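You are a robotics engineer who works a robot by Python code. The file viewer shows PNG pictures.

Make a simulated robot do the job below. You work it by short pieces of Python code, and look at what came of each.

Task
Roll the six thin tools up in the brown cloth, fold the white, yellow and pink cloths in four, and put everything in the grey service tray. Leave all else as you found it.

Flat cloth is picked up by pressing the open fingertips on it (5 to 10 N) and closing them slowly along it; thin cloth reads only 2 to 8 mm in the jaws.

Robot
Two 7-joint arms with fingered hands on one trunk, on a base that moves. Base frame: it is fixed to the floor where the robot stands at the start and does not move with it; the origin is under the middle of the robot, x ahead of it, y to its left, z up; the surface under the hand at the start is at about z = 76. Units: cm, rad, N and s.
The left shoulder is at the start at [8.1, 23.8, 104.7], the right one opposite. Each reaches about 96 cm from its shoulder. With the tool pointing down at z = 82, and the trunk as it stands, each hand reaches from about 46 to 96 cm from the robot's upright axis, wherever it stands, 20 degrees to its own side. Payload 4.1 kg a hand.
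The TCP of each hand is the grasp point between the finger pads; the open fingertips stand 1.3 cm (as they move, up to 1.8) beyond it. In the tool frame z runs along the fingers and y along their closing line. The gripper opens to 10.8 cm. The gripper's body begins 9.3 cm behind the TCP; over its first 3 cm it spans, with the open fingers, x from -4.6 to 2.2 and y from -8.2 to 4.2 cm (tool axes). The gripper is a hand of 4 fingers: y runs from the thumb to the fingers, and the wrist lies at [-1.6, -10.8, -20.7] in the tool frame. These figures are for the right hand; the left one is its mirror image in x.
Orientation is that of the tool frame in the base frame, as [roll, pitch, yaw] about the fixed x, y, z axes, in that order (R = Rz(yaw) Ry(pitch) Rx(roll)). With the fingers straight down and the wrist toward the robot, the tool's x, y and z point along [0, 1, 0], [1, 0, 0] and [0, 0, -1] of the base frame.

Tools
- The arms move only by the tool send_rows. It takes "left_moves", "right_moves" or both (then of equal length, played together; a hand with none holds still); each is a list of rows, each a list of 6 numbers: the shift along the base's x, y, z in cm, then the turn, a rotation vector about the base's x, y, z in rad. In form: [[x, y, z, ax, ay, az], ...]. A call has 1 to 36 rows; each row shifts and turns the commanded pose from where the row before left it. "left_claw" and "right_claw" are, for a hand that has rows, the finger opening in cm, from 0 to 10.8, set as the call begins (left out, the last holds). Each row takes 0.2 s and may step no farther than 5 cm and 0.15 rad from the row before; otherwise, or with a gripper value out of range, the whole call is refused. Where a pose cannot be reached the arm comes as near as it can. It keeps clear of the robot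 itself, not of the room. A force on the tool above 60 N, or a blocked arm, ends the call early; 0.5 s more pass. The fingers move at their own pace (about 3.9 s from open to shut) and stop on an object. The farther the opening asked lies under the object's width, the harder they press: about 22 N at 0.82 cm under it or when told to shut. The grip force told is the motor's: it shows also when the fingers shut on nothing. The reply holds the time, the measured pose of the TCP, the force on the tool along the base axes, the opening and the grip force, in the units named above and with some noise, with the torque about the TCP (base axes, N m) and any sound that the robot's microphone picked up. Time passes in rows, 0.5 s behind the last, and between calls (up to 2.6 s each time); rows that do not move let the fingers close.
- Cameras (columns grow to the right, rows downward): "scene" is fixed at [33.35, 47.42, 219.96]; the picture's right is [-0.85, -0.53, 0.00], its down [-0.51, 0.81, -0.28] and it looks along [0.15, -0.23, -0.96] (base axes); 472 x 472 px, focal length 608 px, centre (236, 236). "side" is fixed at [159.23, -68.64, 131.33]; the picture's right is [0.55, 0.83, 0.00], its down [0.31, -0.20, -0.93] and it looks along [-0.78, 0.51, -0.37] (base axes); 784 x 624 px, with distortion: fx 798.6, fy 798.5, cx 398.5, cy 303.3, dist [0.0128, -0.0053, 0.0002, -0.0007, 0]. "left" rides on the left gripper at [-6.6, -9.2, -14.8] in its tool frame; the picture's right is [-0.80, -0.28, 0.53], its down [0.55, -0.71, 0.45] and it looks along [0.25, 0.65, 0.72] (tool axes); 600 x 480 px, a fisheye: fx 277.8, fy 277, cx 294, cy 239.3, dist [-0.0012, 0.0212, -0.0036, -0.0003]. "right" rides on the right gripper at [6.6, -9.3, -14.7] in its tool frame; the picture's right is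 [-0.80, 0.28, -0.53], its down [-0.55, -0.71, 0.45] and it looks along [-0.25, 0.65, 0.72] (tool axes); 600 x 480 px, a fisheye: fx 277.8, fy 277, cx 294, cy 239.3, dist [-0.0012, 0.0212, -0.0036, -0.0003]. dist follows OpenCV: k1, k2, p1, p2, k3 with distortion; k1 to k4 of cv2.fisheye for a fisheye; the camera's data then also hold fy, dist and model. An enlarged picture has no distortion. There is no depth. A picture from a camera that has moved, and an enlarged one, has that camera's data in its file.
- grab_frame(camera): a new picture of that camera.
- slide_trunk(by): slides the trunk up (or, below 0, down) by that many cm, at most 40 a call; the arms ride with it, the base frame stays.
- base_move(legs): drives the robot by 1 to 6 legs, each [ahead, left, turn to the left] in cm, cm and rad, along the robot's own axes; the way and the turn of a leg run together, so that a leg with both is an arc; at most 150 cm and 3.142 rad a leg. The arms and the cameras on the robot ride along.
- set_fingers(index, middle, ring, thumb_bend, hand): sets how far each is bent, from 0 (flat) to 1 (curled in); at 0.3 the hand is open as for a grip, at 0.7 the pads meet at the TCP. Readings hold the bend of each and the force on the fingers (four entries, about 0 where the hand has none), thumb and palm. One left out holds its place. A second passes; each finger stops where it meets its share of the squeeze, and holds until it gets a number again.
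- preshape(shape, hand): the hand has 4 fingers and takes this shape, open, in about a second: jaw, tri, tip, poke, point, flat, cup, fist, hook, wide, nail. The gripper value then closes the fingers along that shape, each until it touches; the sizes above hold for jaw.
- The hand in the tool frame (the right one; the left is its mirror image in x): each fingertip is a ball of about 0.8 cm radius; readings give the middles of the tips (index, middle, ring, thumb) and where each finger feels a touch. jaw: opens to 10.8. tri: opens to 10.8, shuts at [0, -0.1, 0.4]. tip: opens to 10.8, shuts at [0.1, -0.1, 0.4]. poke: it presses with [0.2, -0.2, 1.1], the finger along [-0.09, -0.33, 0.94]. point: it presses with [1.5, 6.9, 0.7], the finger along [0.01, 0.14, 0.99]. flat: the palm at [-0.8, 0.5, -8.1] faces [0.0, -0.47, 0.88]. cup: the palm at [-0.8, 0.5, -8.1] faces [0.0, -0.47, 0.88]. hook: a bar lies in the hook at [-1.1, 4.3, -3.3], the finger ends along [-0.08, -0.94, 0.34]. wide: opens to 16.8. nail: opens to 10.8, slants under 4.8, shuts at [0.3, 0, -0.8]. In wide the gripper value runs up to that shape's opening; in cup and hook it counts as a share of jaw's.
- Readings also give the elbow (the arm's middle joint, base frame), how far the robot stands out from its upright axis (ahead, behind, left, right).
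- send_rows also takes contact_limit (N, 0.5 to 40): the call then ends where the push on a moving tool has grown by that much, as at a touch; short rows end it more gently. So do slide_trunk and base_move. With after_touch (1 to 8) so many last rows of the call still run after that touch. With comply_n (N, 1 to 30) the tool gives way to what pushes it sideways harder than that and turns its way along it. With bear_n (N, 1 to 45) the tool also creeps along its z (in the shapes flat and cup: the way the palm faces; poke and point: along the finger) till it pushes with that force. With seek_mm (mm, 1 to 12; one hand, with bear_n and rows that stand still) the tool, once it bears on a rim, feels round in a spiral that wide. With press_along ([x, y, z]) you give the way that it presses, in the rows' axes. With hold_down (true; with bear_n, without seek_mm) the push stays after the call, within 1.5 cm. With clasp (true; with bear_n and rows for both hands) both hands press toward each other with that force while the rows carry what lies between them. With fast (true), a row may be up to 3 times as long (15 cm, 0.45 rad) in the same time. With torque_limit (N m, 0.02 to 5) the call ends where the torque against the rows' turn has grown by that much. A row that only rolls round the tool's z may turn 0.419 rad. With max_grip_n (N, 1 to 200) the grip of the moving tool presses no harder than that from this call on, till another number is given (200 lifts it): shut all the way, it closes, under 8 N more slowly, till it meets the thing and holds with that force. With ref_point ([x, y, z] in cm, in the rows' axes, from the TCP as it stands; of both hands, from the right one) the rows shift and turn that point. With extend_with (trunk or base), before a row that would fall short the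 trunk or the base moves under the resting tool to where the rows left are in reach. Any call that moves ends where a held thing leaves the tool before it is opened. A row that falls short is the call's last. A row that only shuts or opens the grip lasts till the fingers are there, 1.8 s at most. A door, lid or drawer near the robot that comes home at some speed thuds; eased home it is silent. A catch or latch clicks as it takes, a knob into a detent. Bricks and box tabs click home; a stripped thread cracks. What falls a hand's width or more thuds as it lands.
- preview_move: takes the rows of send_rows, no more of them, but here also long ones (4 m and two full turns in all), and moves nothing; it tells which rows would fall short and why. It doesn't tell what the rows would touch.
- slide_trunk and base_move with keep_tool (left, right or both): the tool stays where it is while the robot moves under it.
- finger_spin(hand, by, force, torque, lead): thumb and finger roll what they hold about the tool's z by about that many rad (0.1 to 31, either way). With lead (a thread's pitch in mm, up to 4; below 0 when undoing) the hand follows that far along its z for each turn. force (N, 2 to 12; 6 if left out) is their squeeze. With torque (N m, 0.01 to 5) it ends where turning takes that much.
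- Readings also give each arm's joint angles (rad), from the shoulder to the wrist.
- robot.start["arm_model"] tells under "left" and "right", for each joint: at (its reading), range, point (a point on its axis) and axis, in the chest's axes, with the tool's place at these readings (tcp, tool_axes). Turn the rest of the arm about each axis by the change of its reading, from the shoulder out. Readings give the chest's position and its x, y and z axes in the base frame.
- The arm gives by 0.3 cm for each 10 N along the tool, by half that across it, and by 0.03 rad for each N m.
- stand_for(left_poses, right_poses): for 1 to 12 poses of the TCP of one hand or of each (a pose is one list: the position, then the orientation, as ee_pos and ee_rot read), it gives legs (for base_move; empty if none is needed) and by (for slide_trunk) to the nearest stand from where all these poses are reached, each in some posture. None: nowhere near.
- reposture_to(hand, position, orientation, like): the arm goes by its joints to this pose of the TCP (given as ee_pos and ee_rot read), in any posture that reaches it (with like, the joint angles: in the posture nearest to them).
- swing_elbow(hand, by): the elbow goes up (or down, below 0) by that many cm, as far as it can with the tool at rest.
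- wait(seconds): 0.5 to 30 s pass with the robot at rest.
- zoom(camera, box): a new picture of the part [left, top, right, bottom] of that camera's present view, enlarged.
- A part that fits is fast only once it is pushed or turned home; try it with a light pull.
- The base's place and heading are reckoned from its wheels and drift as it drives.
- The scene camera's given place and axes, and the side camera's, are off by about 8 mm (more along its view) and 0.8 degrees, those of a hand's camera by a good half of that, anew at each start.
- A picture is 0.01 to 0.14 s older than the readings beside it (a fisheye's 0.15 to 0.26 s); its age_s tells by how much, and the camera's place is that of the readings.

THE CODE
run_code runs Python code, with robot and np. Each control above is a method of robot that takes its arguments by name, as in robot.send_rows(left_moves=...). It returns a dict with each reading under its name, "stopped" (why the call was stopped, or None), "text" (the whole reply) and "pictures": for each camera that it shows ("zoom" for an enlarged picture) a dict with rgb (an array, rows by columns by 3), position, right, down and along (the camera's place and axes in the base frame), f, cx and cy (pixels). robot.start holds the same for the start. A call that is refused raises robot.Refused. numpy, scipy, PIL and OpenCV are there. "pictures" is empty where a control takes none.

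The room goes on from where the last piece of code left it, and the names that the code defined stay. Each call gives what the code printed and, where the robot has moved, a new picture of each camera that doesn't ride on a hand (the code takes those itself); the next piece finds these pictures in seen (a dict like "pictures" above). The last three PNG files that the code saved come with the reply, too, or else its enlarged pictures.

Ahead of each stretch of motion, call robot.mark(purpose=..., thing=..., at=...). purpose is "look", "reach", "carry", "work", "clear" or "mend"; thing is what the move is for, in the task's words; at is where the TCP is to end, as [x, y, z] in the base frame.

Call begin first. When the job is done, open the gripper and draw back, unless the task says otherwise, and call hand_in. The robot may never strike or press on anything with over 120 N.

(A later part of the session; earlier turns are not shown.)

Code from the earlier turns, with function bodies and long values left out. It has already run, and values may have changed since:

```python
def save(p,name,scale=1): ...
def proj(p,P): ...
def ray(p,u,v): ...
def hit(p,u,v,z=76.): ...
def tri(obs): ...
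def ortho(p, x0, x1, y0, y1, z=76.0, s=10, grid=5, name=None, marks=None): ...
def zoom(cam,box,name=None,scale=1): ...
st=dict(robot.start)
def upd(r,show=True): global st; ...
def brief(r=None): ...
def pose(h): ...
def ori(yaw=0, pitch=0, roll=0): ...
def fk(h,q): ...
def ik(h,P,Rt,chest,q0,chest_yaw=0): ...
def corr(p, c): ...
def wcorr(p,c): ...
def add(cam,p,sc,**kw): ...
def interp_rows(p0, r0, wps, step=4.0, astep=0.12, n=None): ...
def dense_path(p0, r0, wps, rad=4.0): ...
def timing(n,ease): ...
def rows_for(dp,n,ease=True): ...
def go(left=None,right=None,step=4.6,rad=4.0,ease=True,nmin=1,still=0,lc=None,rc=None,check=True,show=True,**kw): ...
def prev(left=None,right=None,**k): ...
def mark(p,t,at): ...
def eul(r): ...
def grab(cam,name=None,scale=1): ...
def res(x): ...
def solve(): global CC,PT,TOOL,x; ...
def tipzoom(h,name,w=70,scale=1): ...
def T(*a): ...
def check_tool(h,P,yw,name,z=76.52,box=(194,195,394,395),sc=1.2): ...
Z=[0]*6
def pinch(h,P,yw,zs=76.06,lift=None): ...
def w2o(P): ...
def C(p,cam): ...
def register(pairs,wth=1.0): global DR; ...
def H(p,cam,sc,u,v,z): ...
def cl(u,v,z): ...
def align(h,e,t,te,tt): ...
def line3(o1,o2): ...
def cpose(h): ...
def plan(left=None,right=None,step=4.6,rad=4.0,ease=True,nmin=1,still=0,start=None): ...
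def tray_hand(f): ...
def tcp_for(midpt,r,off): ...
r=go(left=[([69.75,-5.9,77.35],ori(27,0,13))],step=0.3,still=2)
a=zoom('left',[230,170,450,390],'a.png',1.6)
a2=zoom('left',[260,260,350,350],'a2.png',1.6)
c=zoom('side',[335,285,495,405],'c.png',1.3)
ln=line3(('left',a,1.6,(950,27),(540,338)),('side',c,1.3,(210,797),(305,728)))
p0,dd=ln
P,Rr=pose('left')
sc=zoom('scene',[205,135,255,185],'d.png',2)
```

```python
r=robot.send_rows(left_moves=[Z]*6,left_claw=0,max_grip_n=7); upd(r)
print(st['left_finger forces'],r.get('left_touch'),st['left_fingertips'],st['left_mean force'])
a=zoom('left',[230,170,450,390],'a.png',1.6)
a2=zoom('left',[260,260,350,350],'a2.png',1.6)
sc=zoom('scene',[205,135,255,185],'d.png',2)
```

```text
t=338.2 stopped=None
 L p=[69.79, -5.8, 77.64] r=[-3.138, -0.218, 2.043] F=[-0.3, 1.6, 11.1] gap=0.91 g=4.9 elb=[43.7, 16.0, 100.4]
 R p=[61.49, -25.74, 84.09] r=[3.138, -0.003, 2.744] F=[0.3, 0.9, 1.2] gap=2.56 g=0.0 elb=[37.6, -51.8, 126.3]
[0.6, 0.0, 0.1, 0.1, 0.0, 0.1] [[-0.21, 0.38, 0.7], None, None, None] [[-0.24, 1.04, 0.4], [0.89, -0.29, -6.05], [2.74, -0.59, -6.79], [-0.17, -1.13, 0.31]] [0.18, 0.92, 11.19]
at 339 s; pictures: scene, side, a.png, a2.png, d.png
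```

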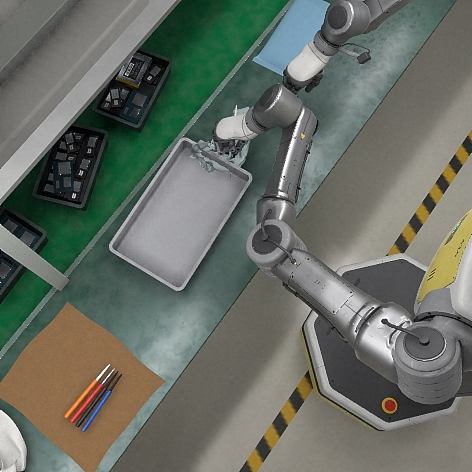

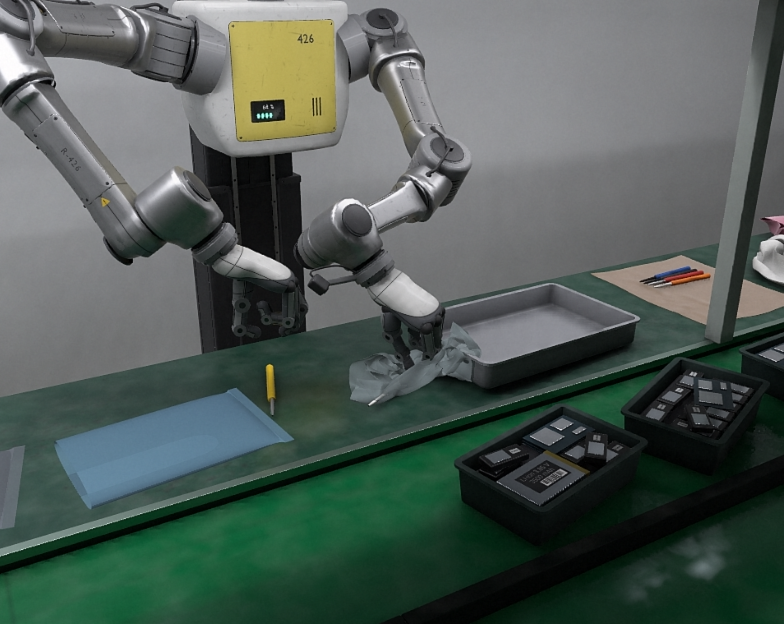

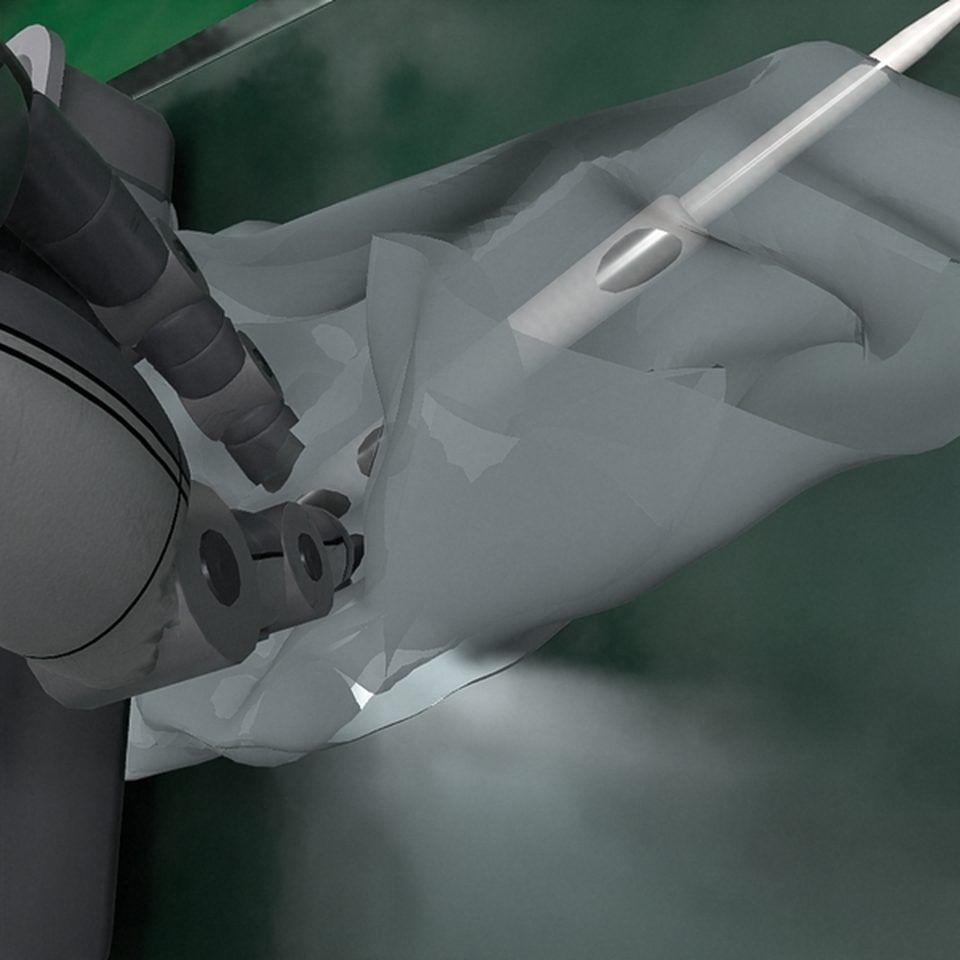

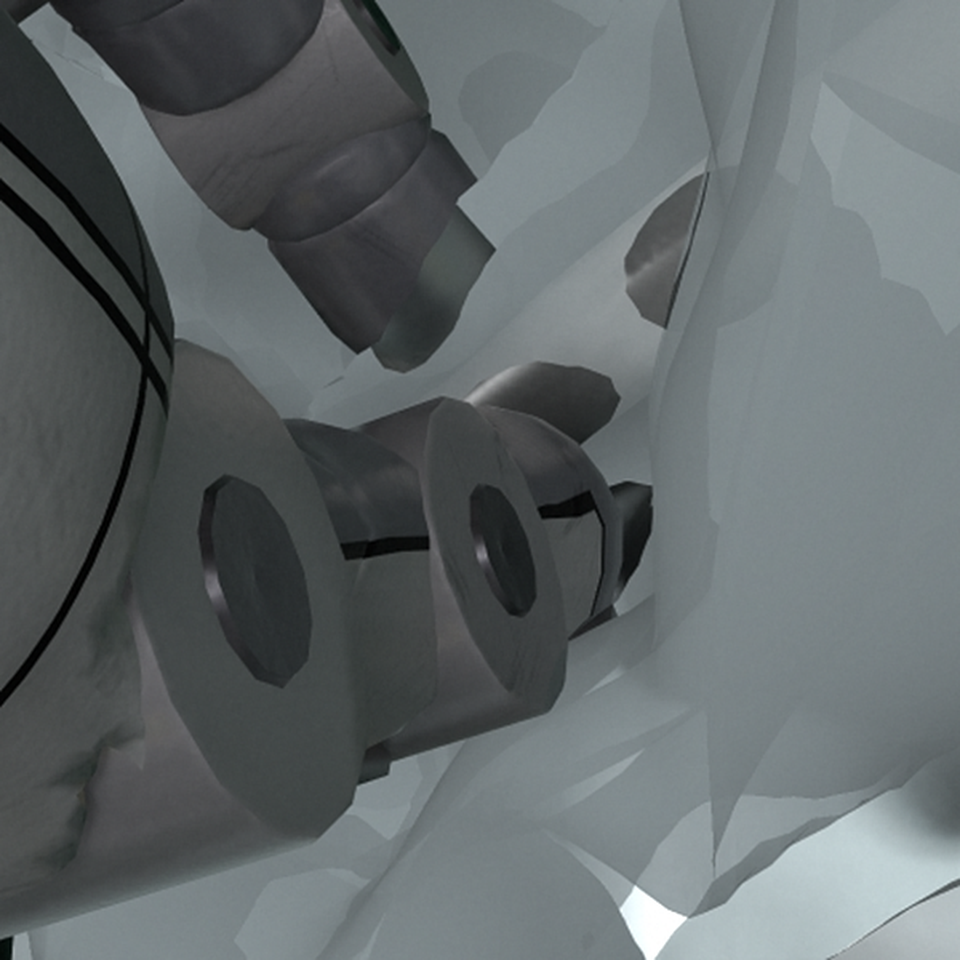

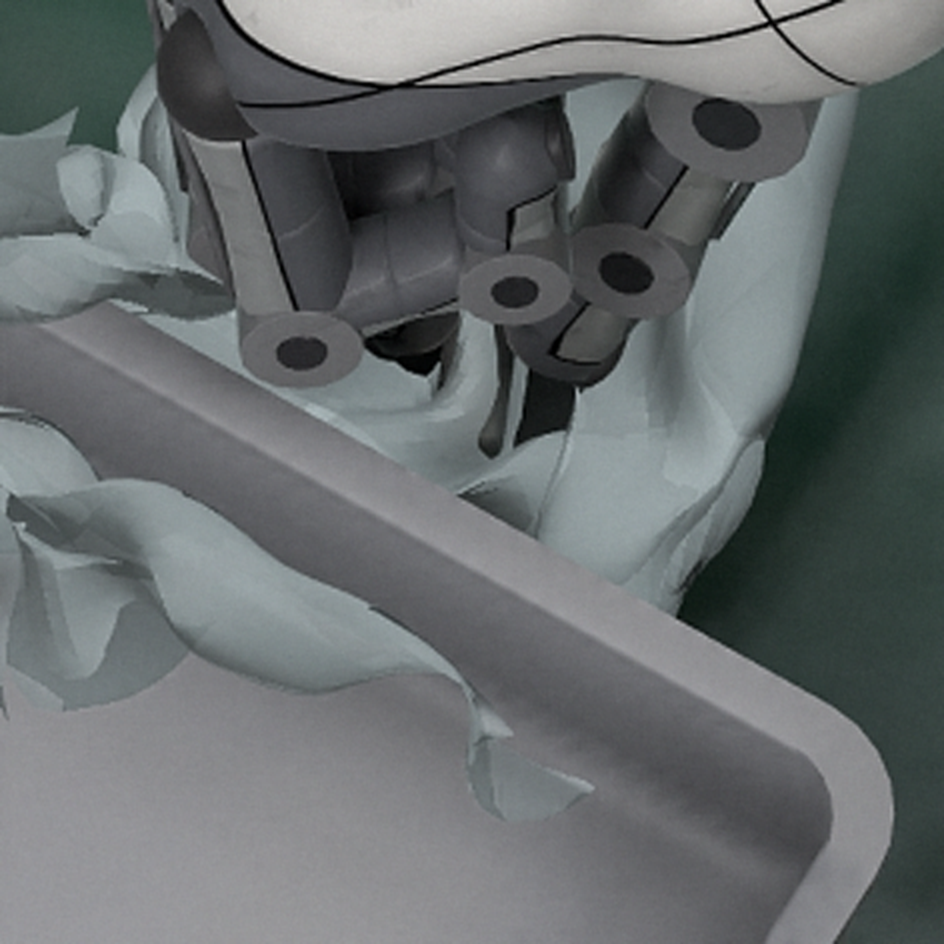

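```python
r=robot.send_rows(left_moves=[Z]*4,left_claw=0,max_grip_n=11); upd(r)
print(st['left_finger forces'],r.get('left_touch'),st['left_fingertips'],st['left_mean force'])
a2=zoom('left',[260,260,350,350],'a2.png',1.6)
```

```text
t=343.2 stopped=None
 L p=[69.78, -5.78, 77.65] r=[-3.138, -0.218, 2.043] F=[-0.7, 2.3, 11.1] gap=0.85 g=4.9 elb=[43.7, 16.1, 100.5]
 R p=[61.49, -25.74, 84.1] r=[3.138, -0.003, 2.744] F=[0.4, 1.0, 1.1] gap=2.56 g=0.1 elb=[37.6, -51.8, 126.3]
[0.2, 0.0, 0.0, 0.1, 0.0, 0.0] None [[-0.09, 0.97, 0.41], [0.82, -0.4, -5.79], [2.65, -0.64, -6.63], [-0.17, -1.13, 0.31]] [-0.07, 2.2, 11.15]
at 343 s; pictures: scene, side, a2.png
```

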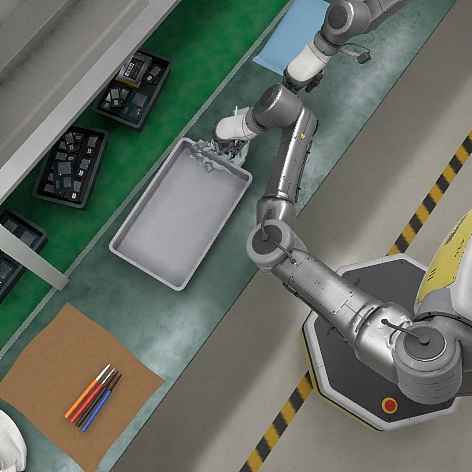

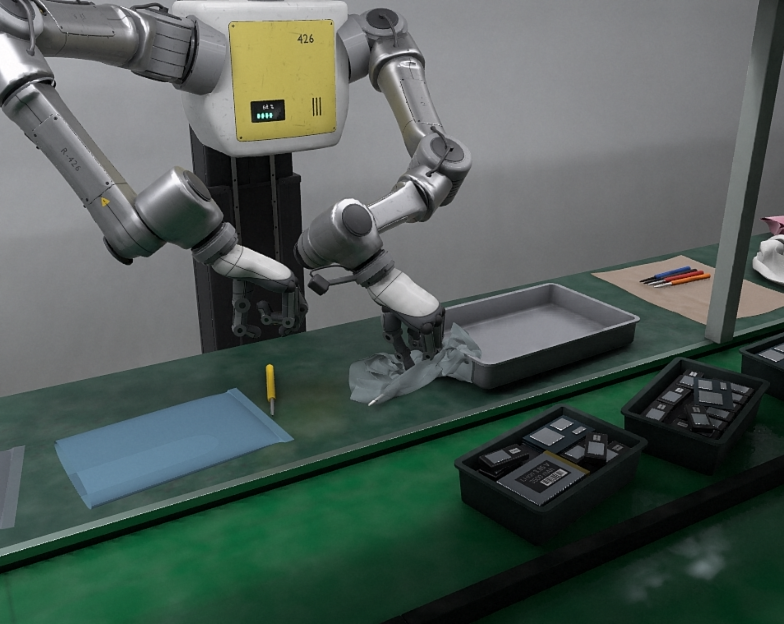

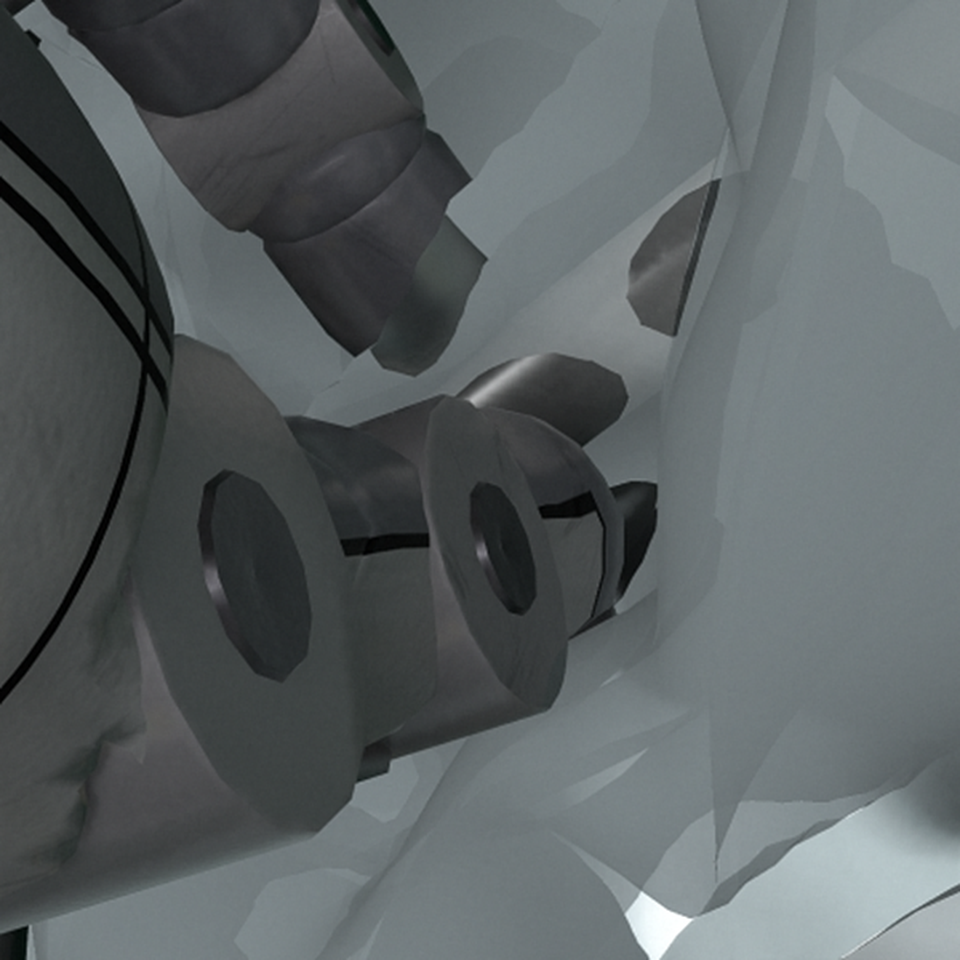

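```python
r=robot.send_rows(left_moves=[[0,0,0.15,0,0,0]]*4+[[0,0,0.3,0,0,0]]*4+[Z]*2); upd(r)
print(st['left_finger forces'],r.get('left_touch'),st['left_fingertips'],st['left_mean force'])
a=zoom('left',[230,170,450,390],'a.png',1.6)
a2=zoom('left',[260,260,350,350],'a2.png',1.6)
c=zoom('side',[335,285,495,405],'c.png',1.3)
```

```text
t=348.3 stopped=None
 L p=[69.71, -5.85, 79.05] r=[-3.138, -0.218, 2.043] F=[1.3, 0.3, 0.0] gap=0.54 g=10.7 elb=[44.0, 16.3, 100.8]
 R p=[61.54, -25.75, 84.0] r=[3.138, -0.003, 2.744] F=[0.2, 0.9, 1.4] gap=2.56 g=0.1 elb=[37.6, -51.9, 126.3]
[0.0, 0.0, 0.1, 0.0, 0.0, 0.1] None [[-0.1, 0.78, 0.38], [0.91, -0.23, -6.3], [2.75, -0.49, -7.05], [-0.09, -0.76, 0.2]] [0.99, 0.11, -0.06]
at 349 s; pictures: scene, side, a.png, a2.png, c.png
```

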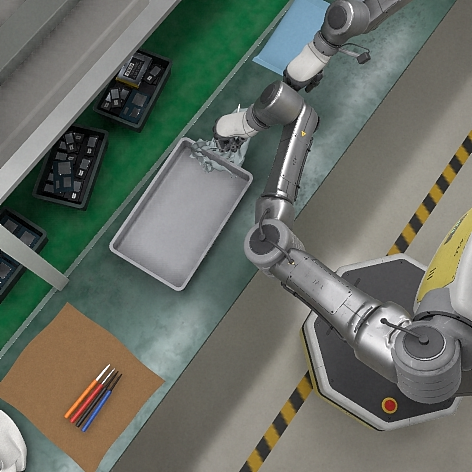

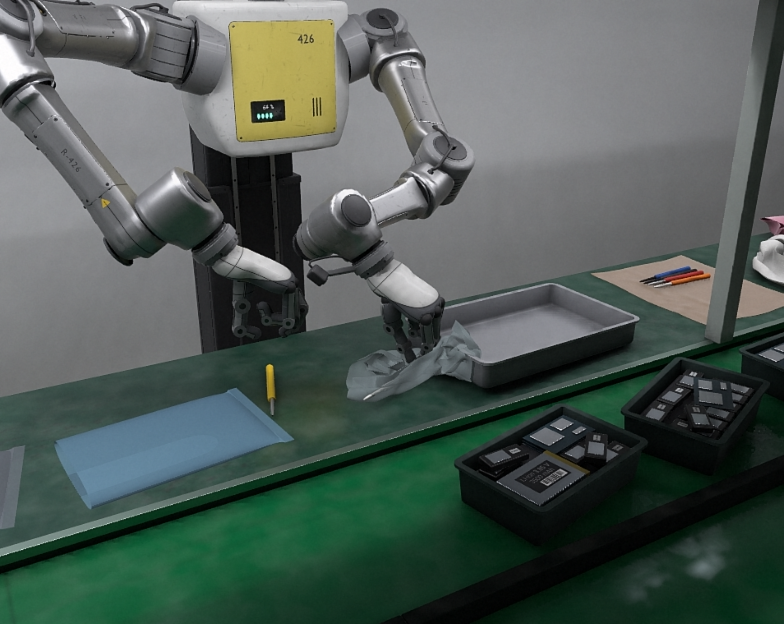

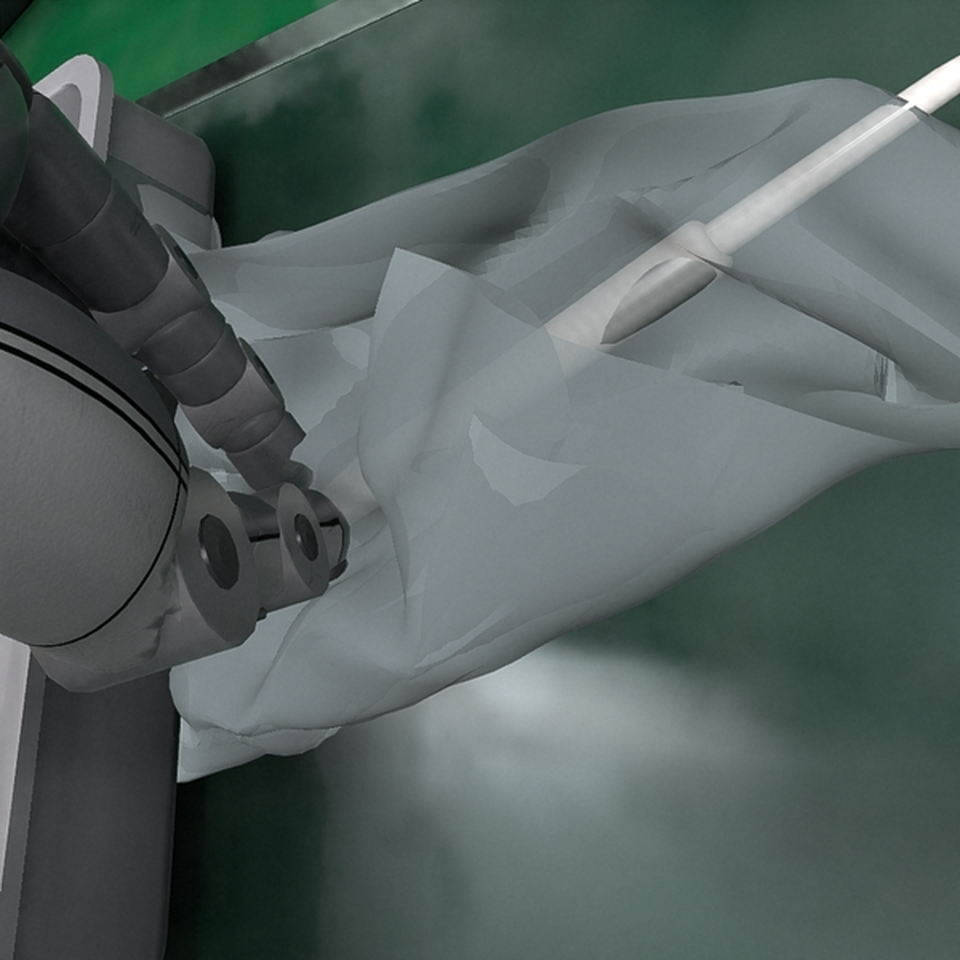

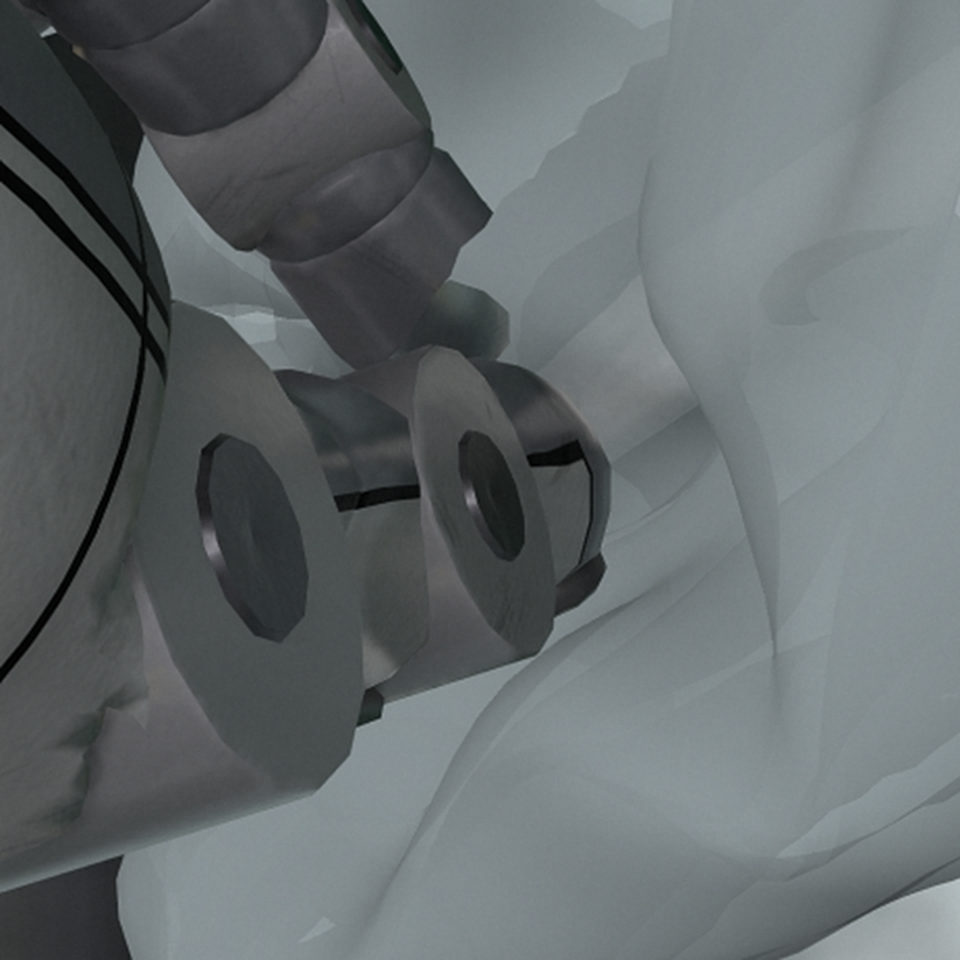

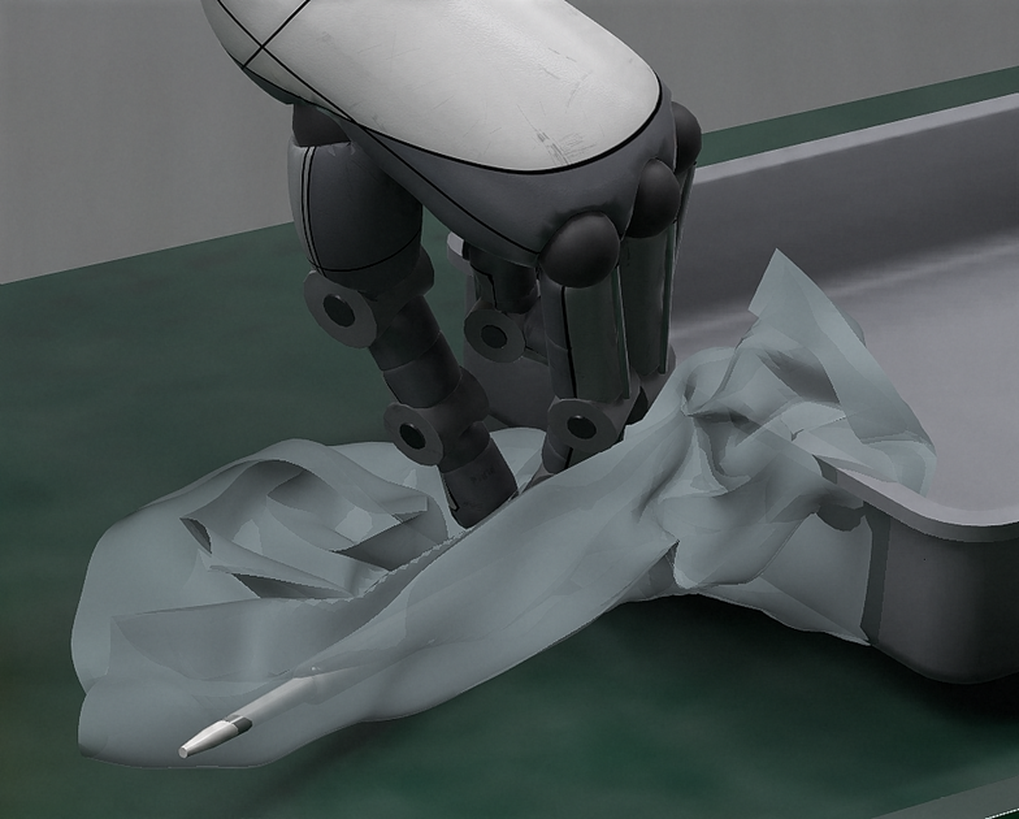

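```python
r=go(left=[([69.9,-5.8,86.0],ori(24,0,10))],step=2.0,lc=0.9)
r=robot.preshape(shape='nail',hand='left'); upd(r)
r=robot.send_rows(left_moves=[Z]*9,left_claw=1.6,max_grip_n=12); upd(r)
print(st['left_fingertips'])
a=zoom('left',[250,190,470,410],'a.png',1.6)
sc=zoom('scene',[195,115,275,195],'d.png',2)
c=zoom('side',[335,285,495,405],'c.png',1.3)
```

```text
t=353.4 stopped=None
 L p=[69.96, -5.84, 85.98] r=[3.138, -0.178, 1.99] F=[1.1, -0.4, -1.2] gap=0.8 g=0.0 elb=[46.4, 19.1, 104.4]
 R p=[61.54, -25.75, 83.97] r=[3.138, -0.003, 2.744] F=[0.0, 0.7, 1.5] gap=2.56 g=0.0 elb=[37.6, -51.9, 126.3]
t=354.4 stopped=None
 L p=[69.95, -5.83, 85.95] r=[3.14, -0.178, 1.99] F=[1.1, -0.6, -1.4] gap=10.11 g=0.1 elb=[46.4, 19.1, 104.4]
 R p=[61.54, -25.75, 83.98] r=[3.138, -0.003, 2.744] F=[0.1, 0.7, 1.6] gap=2.56 g=0.2 elb=[37.6, -51.9, 126.3]
t=358.4 stopped=None
 L p=[69.95, -5.83, 85.95] r=[3.14, -0.178, 1.99] F=[1.0, -0.7, -1.2] gap=1.73 g=0.1 elb=[46.4, 19.1, 104.4]
 R p=[61.54, -25.75, 83.98] r=[3.138, -0.003, 2.744] F=[0.1, 0.7, 1.6] gap=2.56 g=0.1 elb=[37.6, -51.9, 126.3]
[[-0.24, 1.58, -0.85], [0.84, -0.46, -5.15], [2.7, -0.64, -5.99], [-0.12, -1.7, -0.83]]
at 358 s; pictures: scene, side, a.png, d.png, c.png
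```

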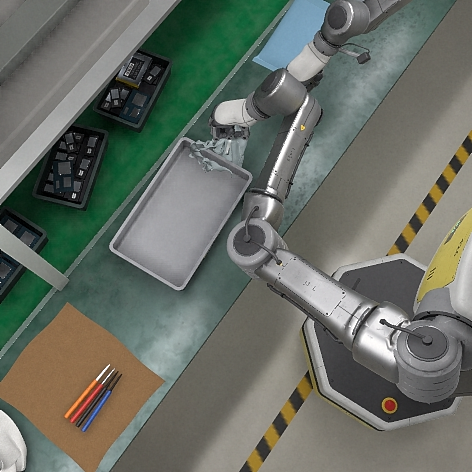

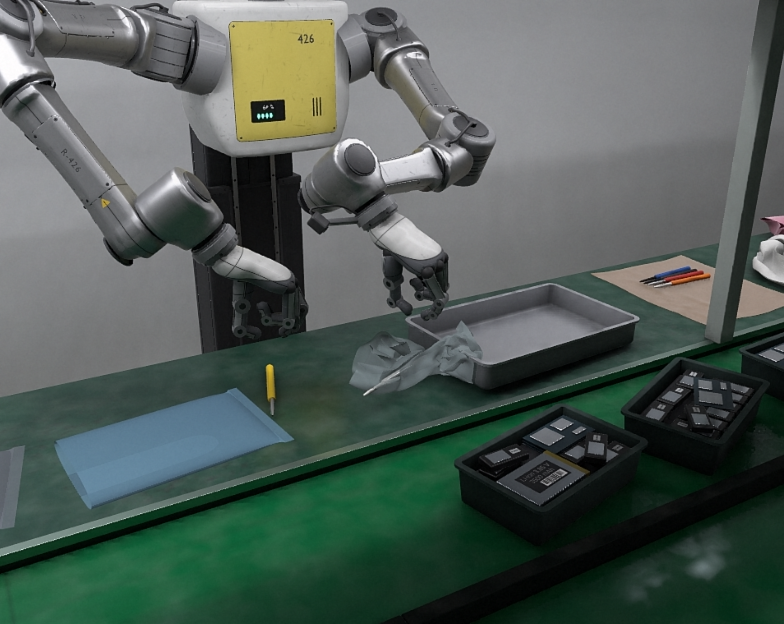

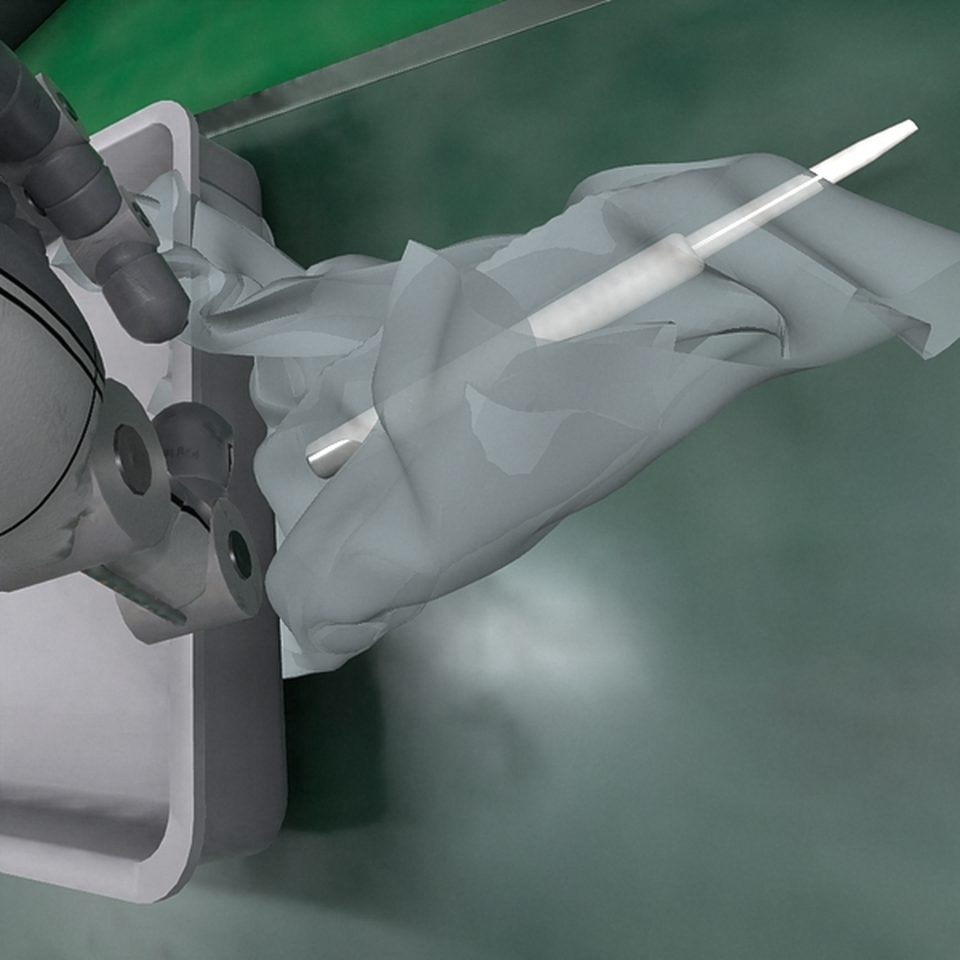

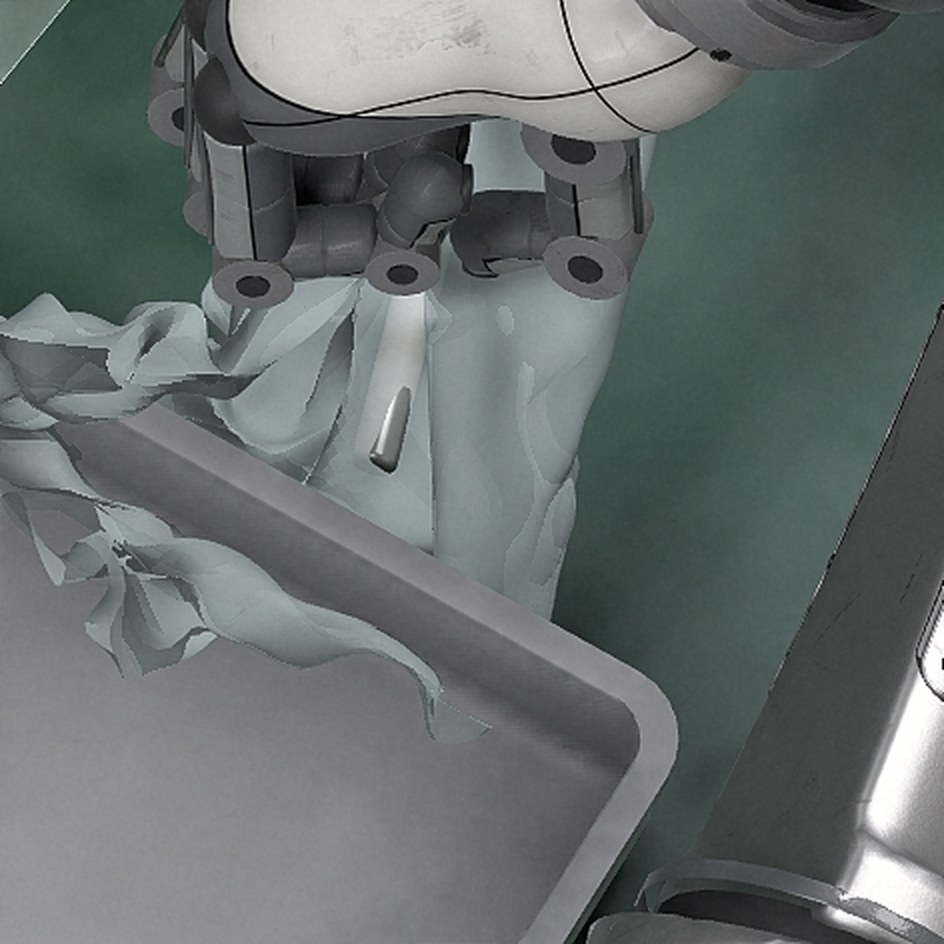

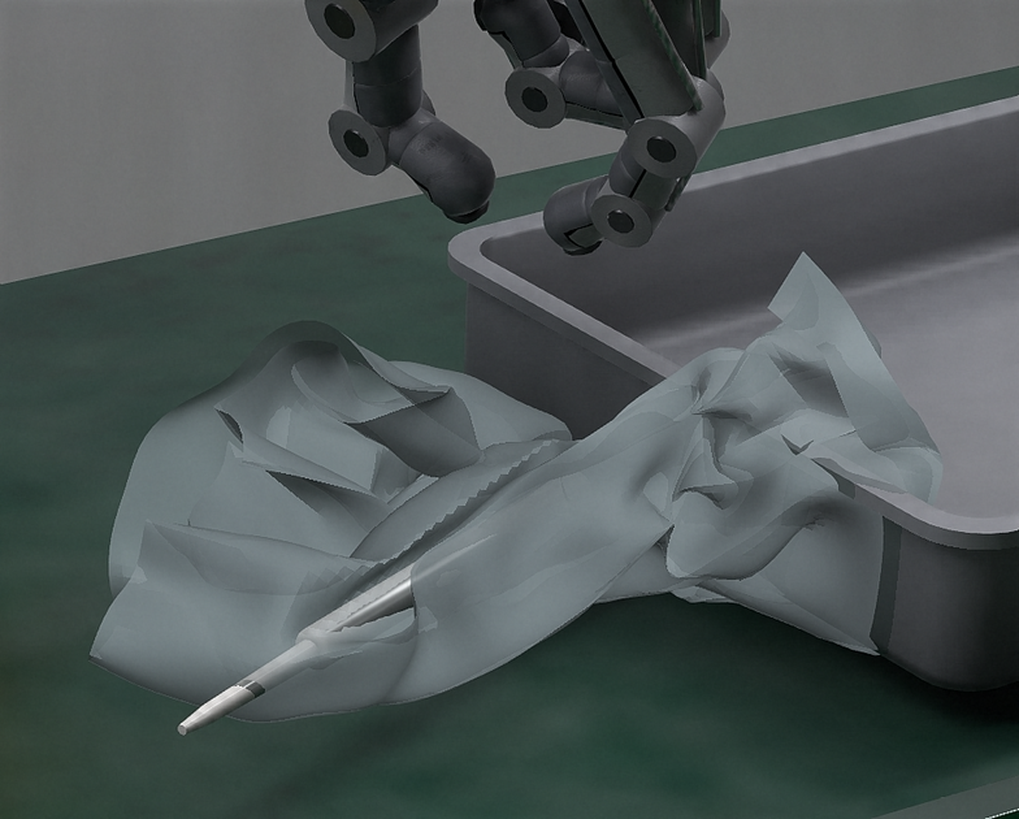

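```python
re_=T(('left',a,1.6,315,462),('scene',sc,2,381,463)); ti=T(('left',a,1.6,913,124),('side',c,1.3,183,731))
print(re_,ti,np.linalg.norm(re_[0]-ti[0]))
d=(ti[0]-re_[0]); d/=np.linalg.norm(d); print(d,np.degrees(np.arctan2(d[0],-d[1])))
print('flap corner',T(('left',a,1.6,410,241),('side',c,1.3,478,467)))
for s in range(0,11): 
    Q=re_[0]+d*s; print(s,Q.round(2),(np.array(proj(C(a,'left'),Q))*1.6).round(0),(np.array(proj(C(c,'side'),Q))*1.3).round(0),(np.array(proj(C(sc,'scene'),Q))*2).round(0))
b=zoom('right',[260,110,390,240],'b.png',1.5)
```

```text
(array([69.62, -4.03, 78.56]), array([0.11, 0.11])) (array([ 74.94, -18.05,  78.57]), array([0.07, 0.07])) 14.995429303624485
[ 3.54774771e-01 -9.34951559e-01  6.66869871e-04] 20.77964609626149
flap corner (array([73.46, -9.27, 82.17]), array([0.14, 0.14]))
0 [69.62 -4.03 78.56] [316. 466.] [576. 492.] [377. 460.]
1 [69.97 -4.96 78.56] [345. 449.] [552. 506.] [387. 418.]
2 [70.33 -5.9  78.56] [376. 431.] [528. 521.] [398. 377.]
3 [70.68 -6.83 78.56] [408. 412.] [503. 536.] [408. 335.]
4 [71.04 -7.77 78.56] [442. 393.] [478. 551.] [418. 293.]
5 [71.39 -8.7  78.56] [476. 373.] [452. 567.] [428. 252.]
6 [71.75 -9.64 78.56] [512. 353.] [427. 582.] [438. 211.]
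7 [ 72.1  -10.57  78.56] [549. 331.] [401. 598.] [448. 170.]
8 [ 72.46 -11.51  78.57] [588. 309.] [374. 614.] [458. 129.]
9 [ 72.81 -12.44  78.57] [628. 285.] [348. 630.] [468.  88.]
10 [ 73.17 -13.38  78.57] [670. 261.] [320. 647.] [478.  47.]
at 358 s; pictures: b.png
```

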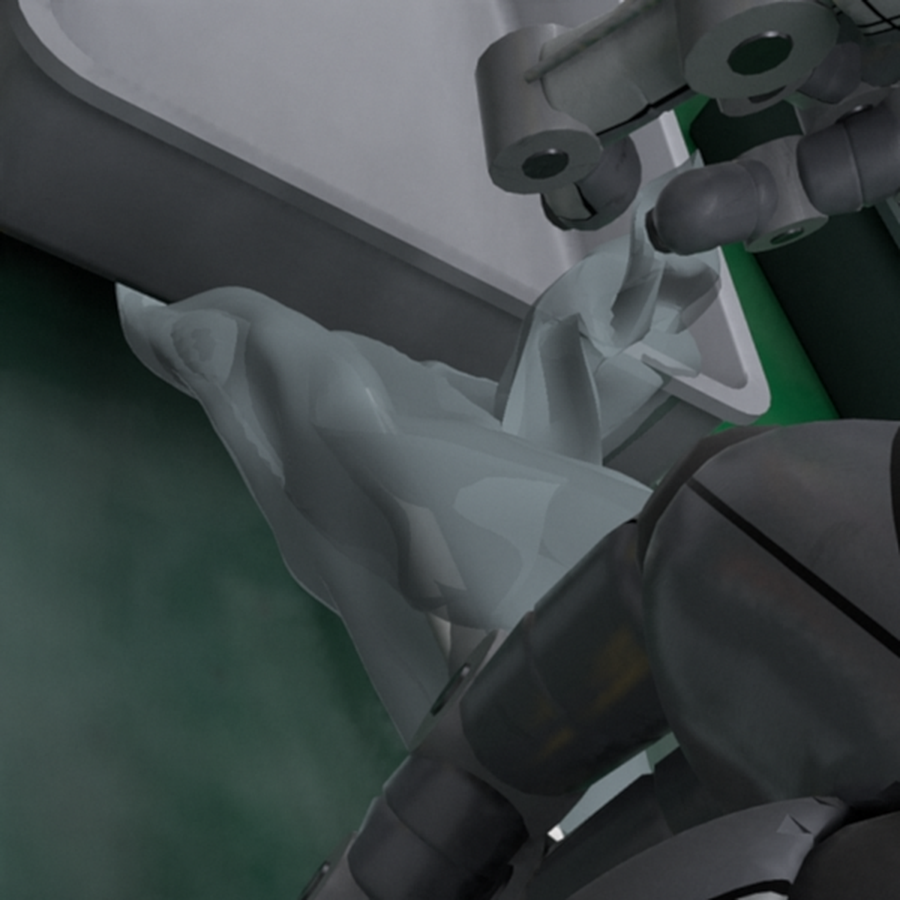

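```python
print(H(sc,'scene',2,300,478,80.6),H(sc,'scene',2,550,615,80.6))
r=go(left=[([70.75,-5.6,80.6],ori(18,0,13)),([70.35,-5.9,78.9],ori(18,0,13)),([70.35,-5.95,77.6],ori(18,0,13))],step=1.0,rad=0.5,still=2)
print(st['left_finger forces'],r.get('left_touch'),st['left_fingertips'],st['left_mean force'])
a=zoom('left',[230,170,450,390],'a.png',1.6)
sc=zoom('scene',[205,135,255,185],'d.png',2)
c=zoom('side',[335,285,495,405],'c.png',1.3)
```

```text
[70.22468601 -2.05708873 80.6       ] [64.12805709 -2.34474909 80.6       ]
t=360.9 stopped=None
 L p=[70.35, -5.99, 77.8] r=[3.134, -0.227, 1.887] F=[2.2, -0.9, 6.0] gap=1.44 g=0.1 elb=[45.4, 18.2, 102.5]
 R p=[61.52, -25.75, 83.99] r=[3.138, -0.003, 2.744] F=[0.2, 0.7, 1.6] gap=2.56 g=0.0 elb=[37.6, -51.8, 126.3]
[0.0, 0.1, 0.1, 0.0, 0.0, 0.1] None [[-0.19, 1.59, -0.67], [0.84, -0.46, -5.15], [2.7, -0.64, -5.99], [-0.08, -1.56, -0.86]] [1.44, -0.82, 5.36]
at 362 s; pictures: scene, side, a.png, d.png, c.png
```

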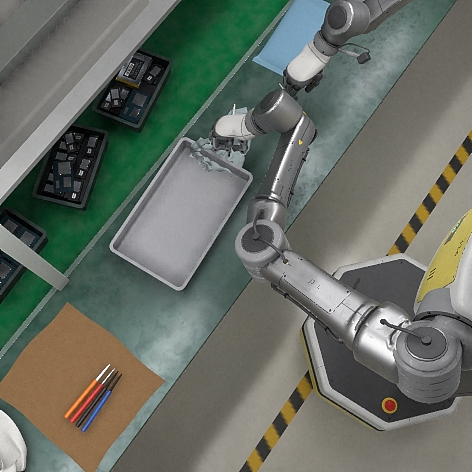

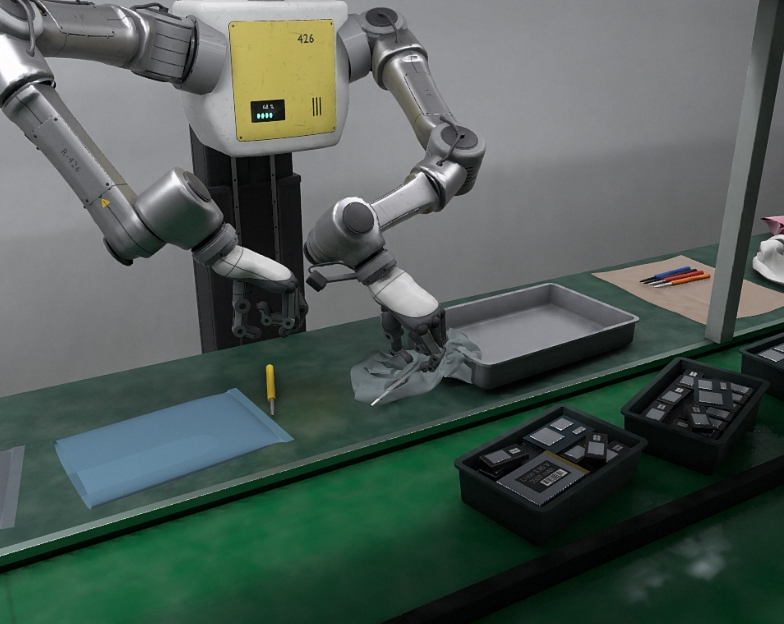

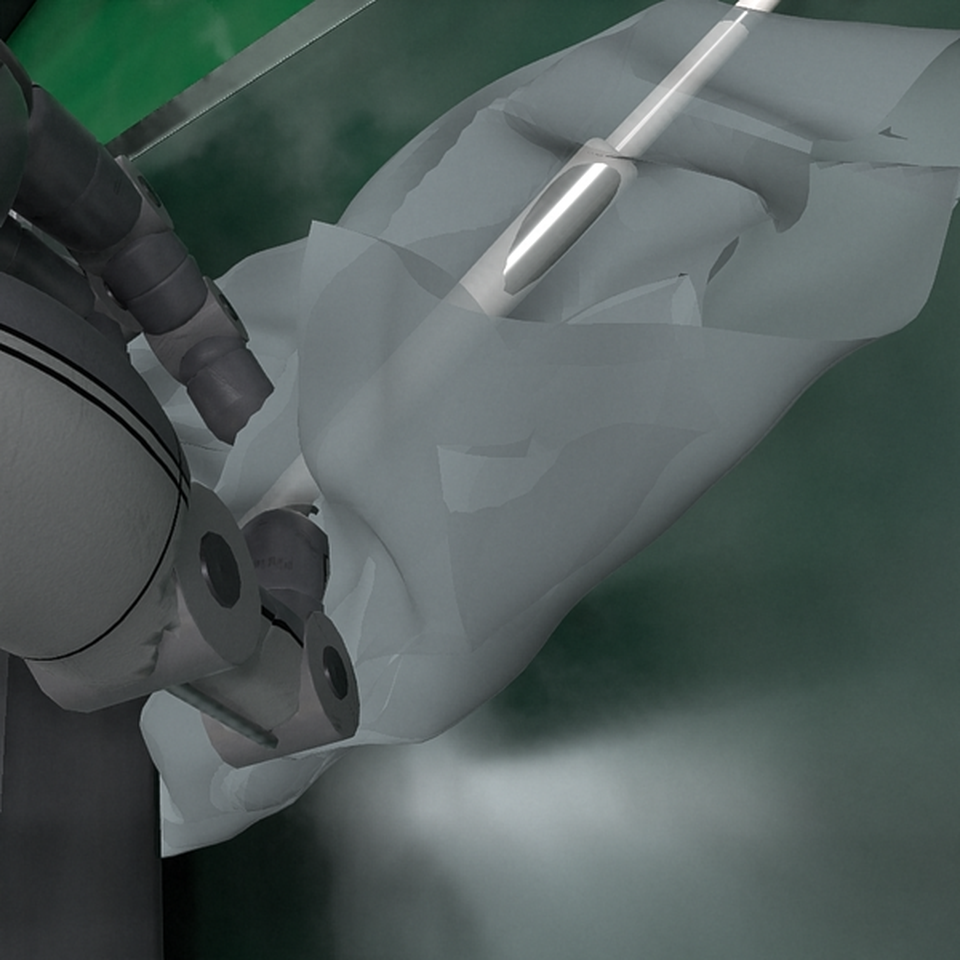

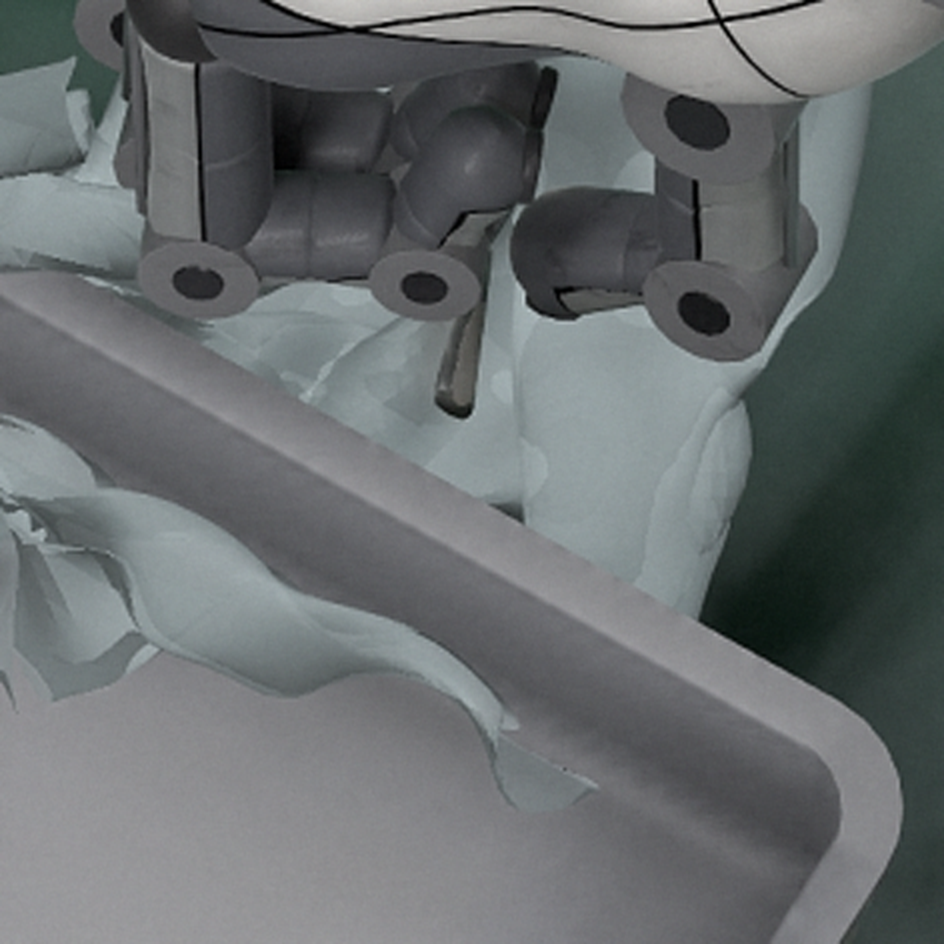

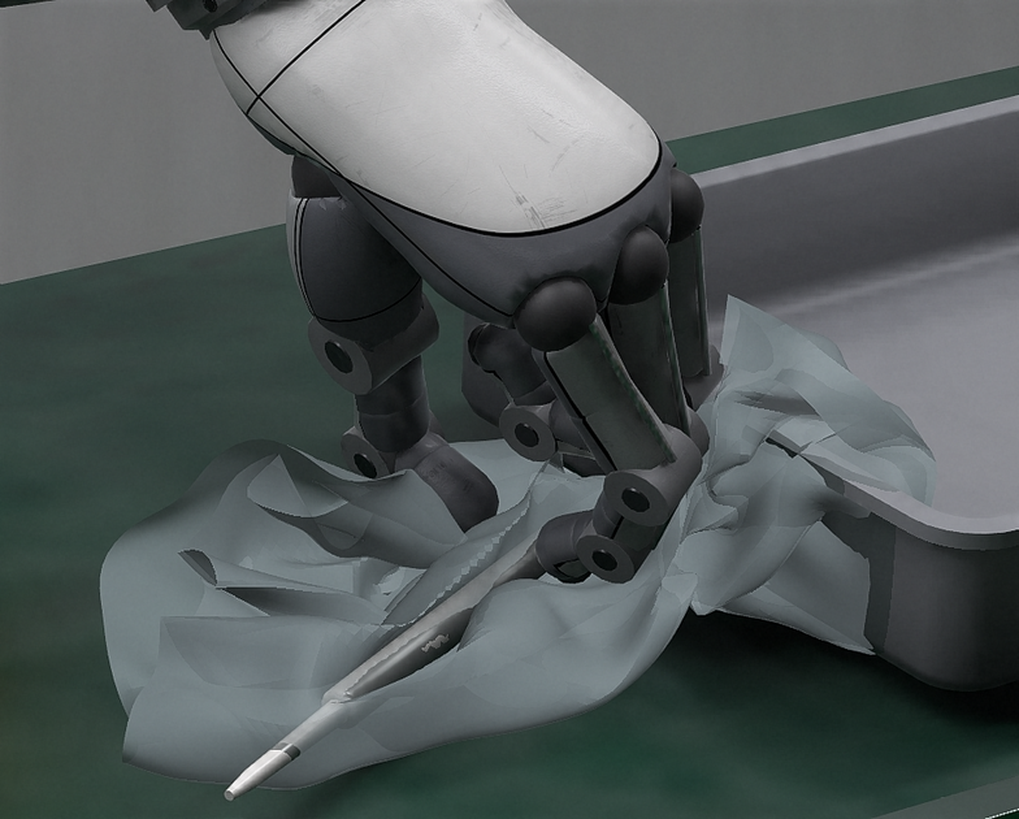

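```python
def rel(ln):
    p0,dd=ln
    P,Rr=pose('left')
    q=Rr.inv().apply(p0-P); e=Rr.inv().apply(dd)
    s=(-0.1-q[0])/e[0]
    print('handle in tool frame at x=-0.1:',(q+e*s).round(2),'dir',e.round(3),'world',(p0+dd*s).round(2),dd.round(3))
ln=line3(('left',a,1.6,(765,0),(285,490)),('side',c,1.3,(231,795),(525,562)))
rel(ln)
P,Rr=pose('left')
for t in st['left_fingertips']: print((P+Rr.apply(t)).round(2))
for z in (76.5,77,77.5,78): print(H(sc,'scene',2,446,415,z).round(2))
```

```text
plane angle 82.0
handle in tool frame at x=-0.1: [-0.1   0.04  0.23] dir [ 0.969 -0.139  0.203] world [70.4  -6.02 77.55] [-0.439  0.898  0.02 ]
[71.96 -5.82 78.42]
[69.98 -6.47 83.  ]
[69.3  -4.98 84.24]
[68.94 -6.73 78.61]
[69.33 -4.34 76.5 ]
[69.21 -4.15 77.  ]
[69.08 -3.97 77.5 ]
[68.96 -3.79 78.  ]
at 362 s; pictures: none, as the robot has not moved
```

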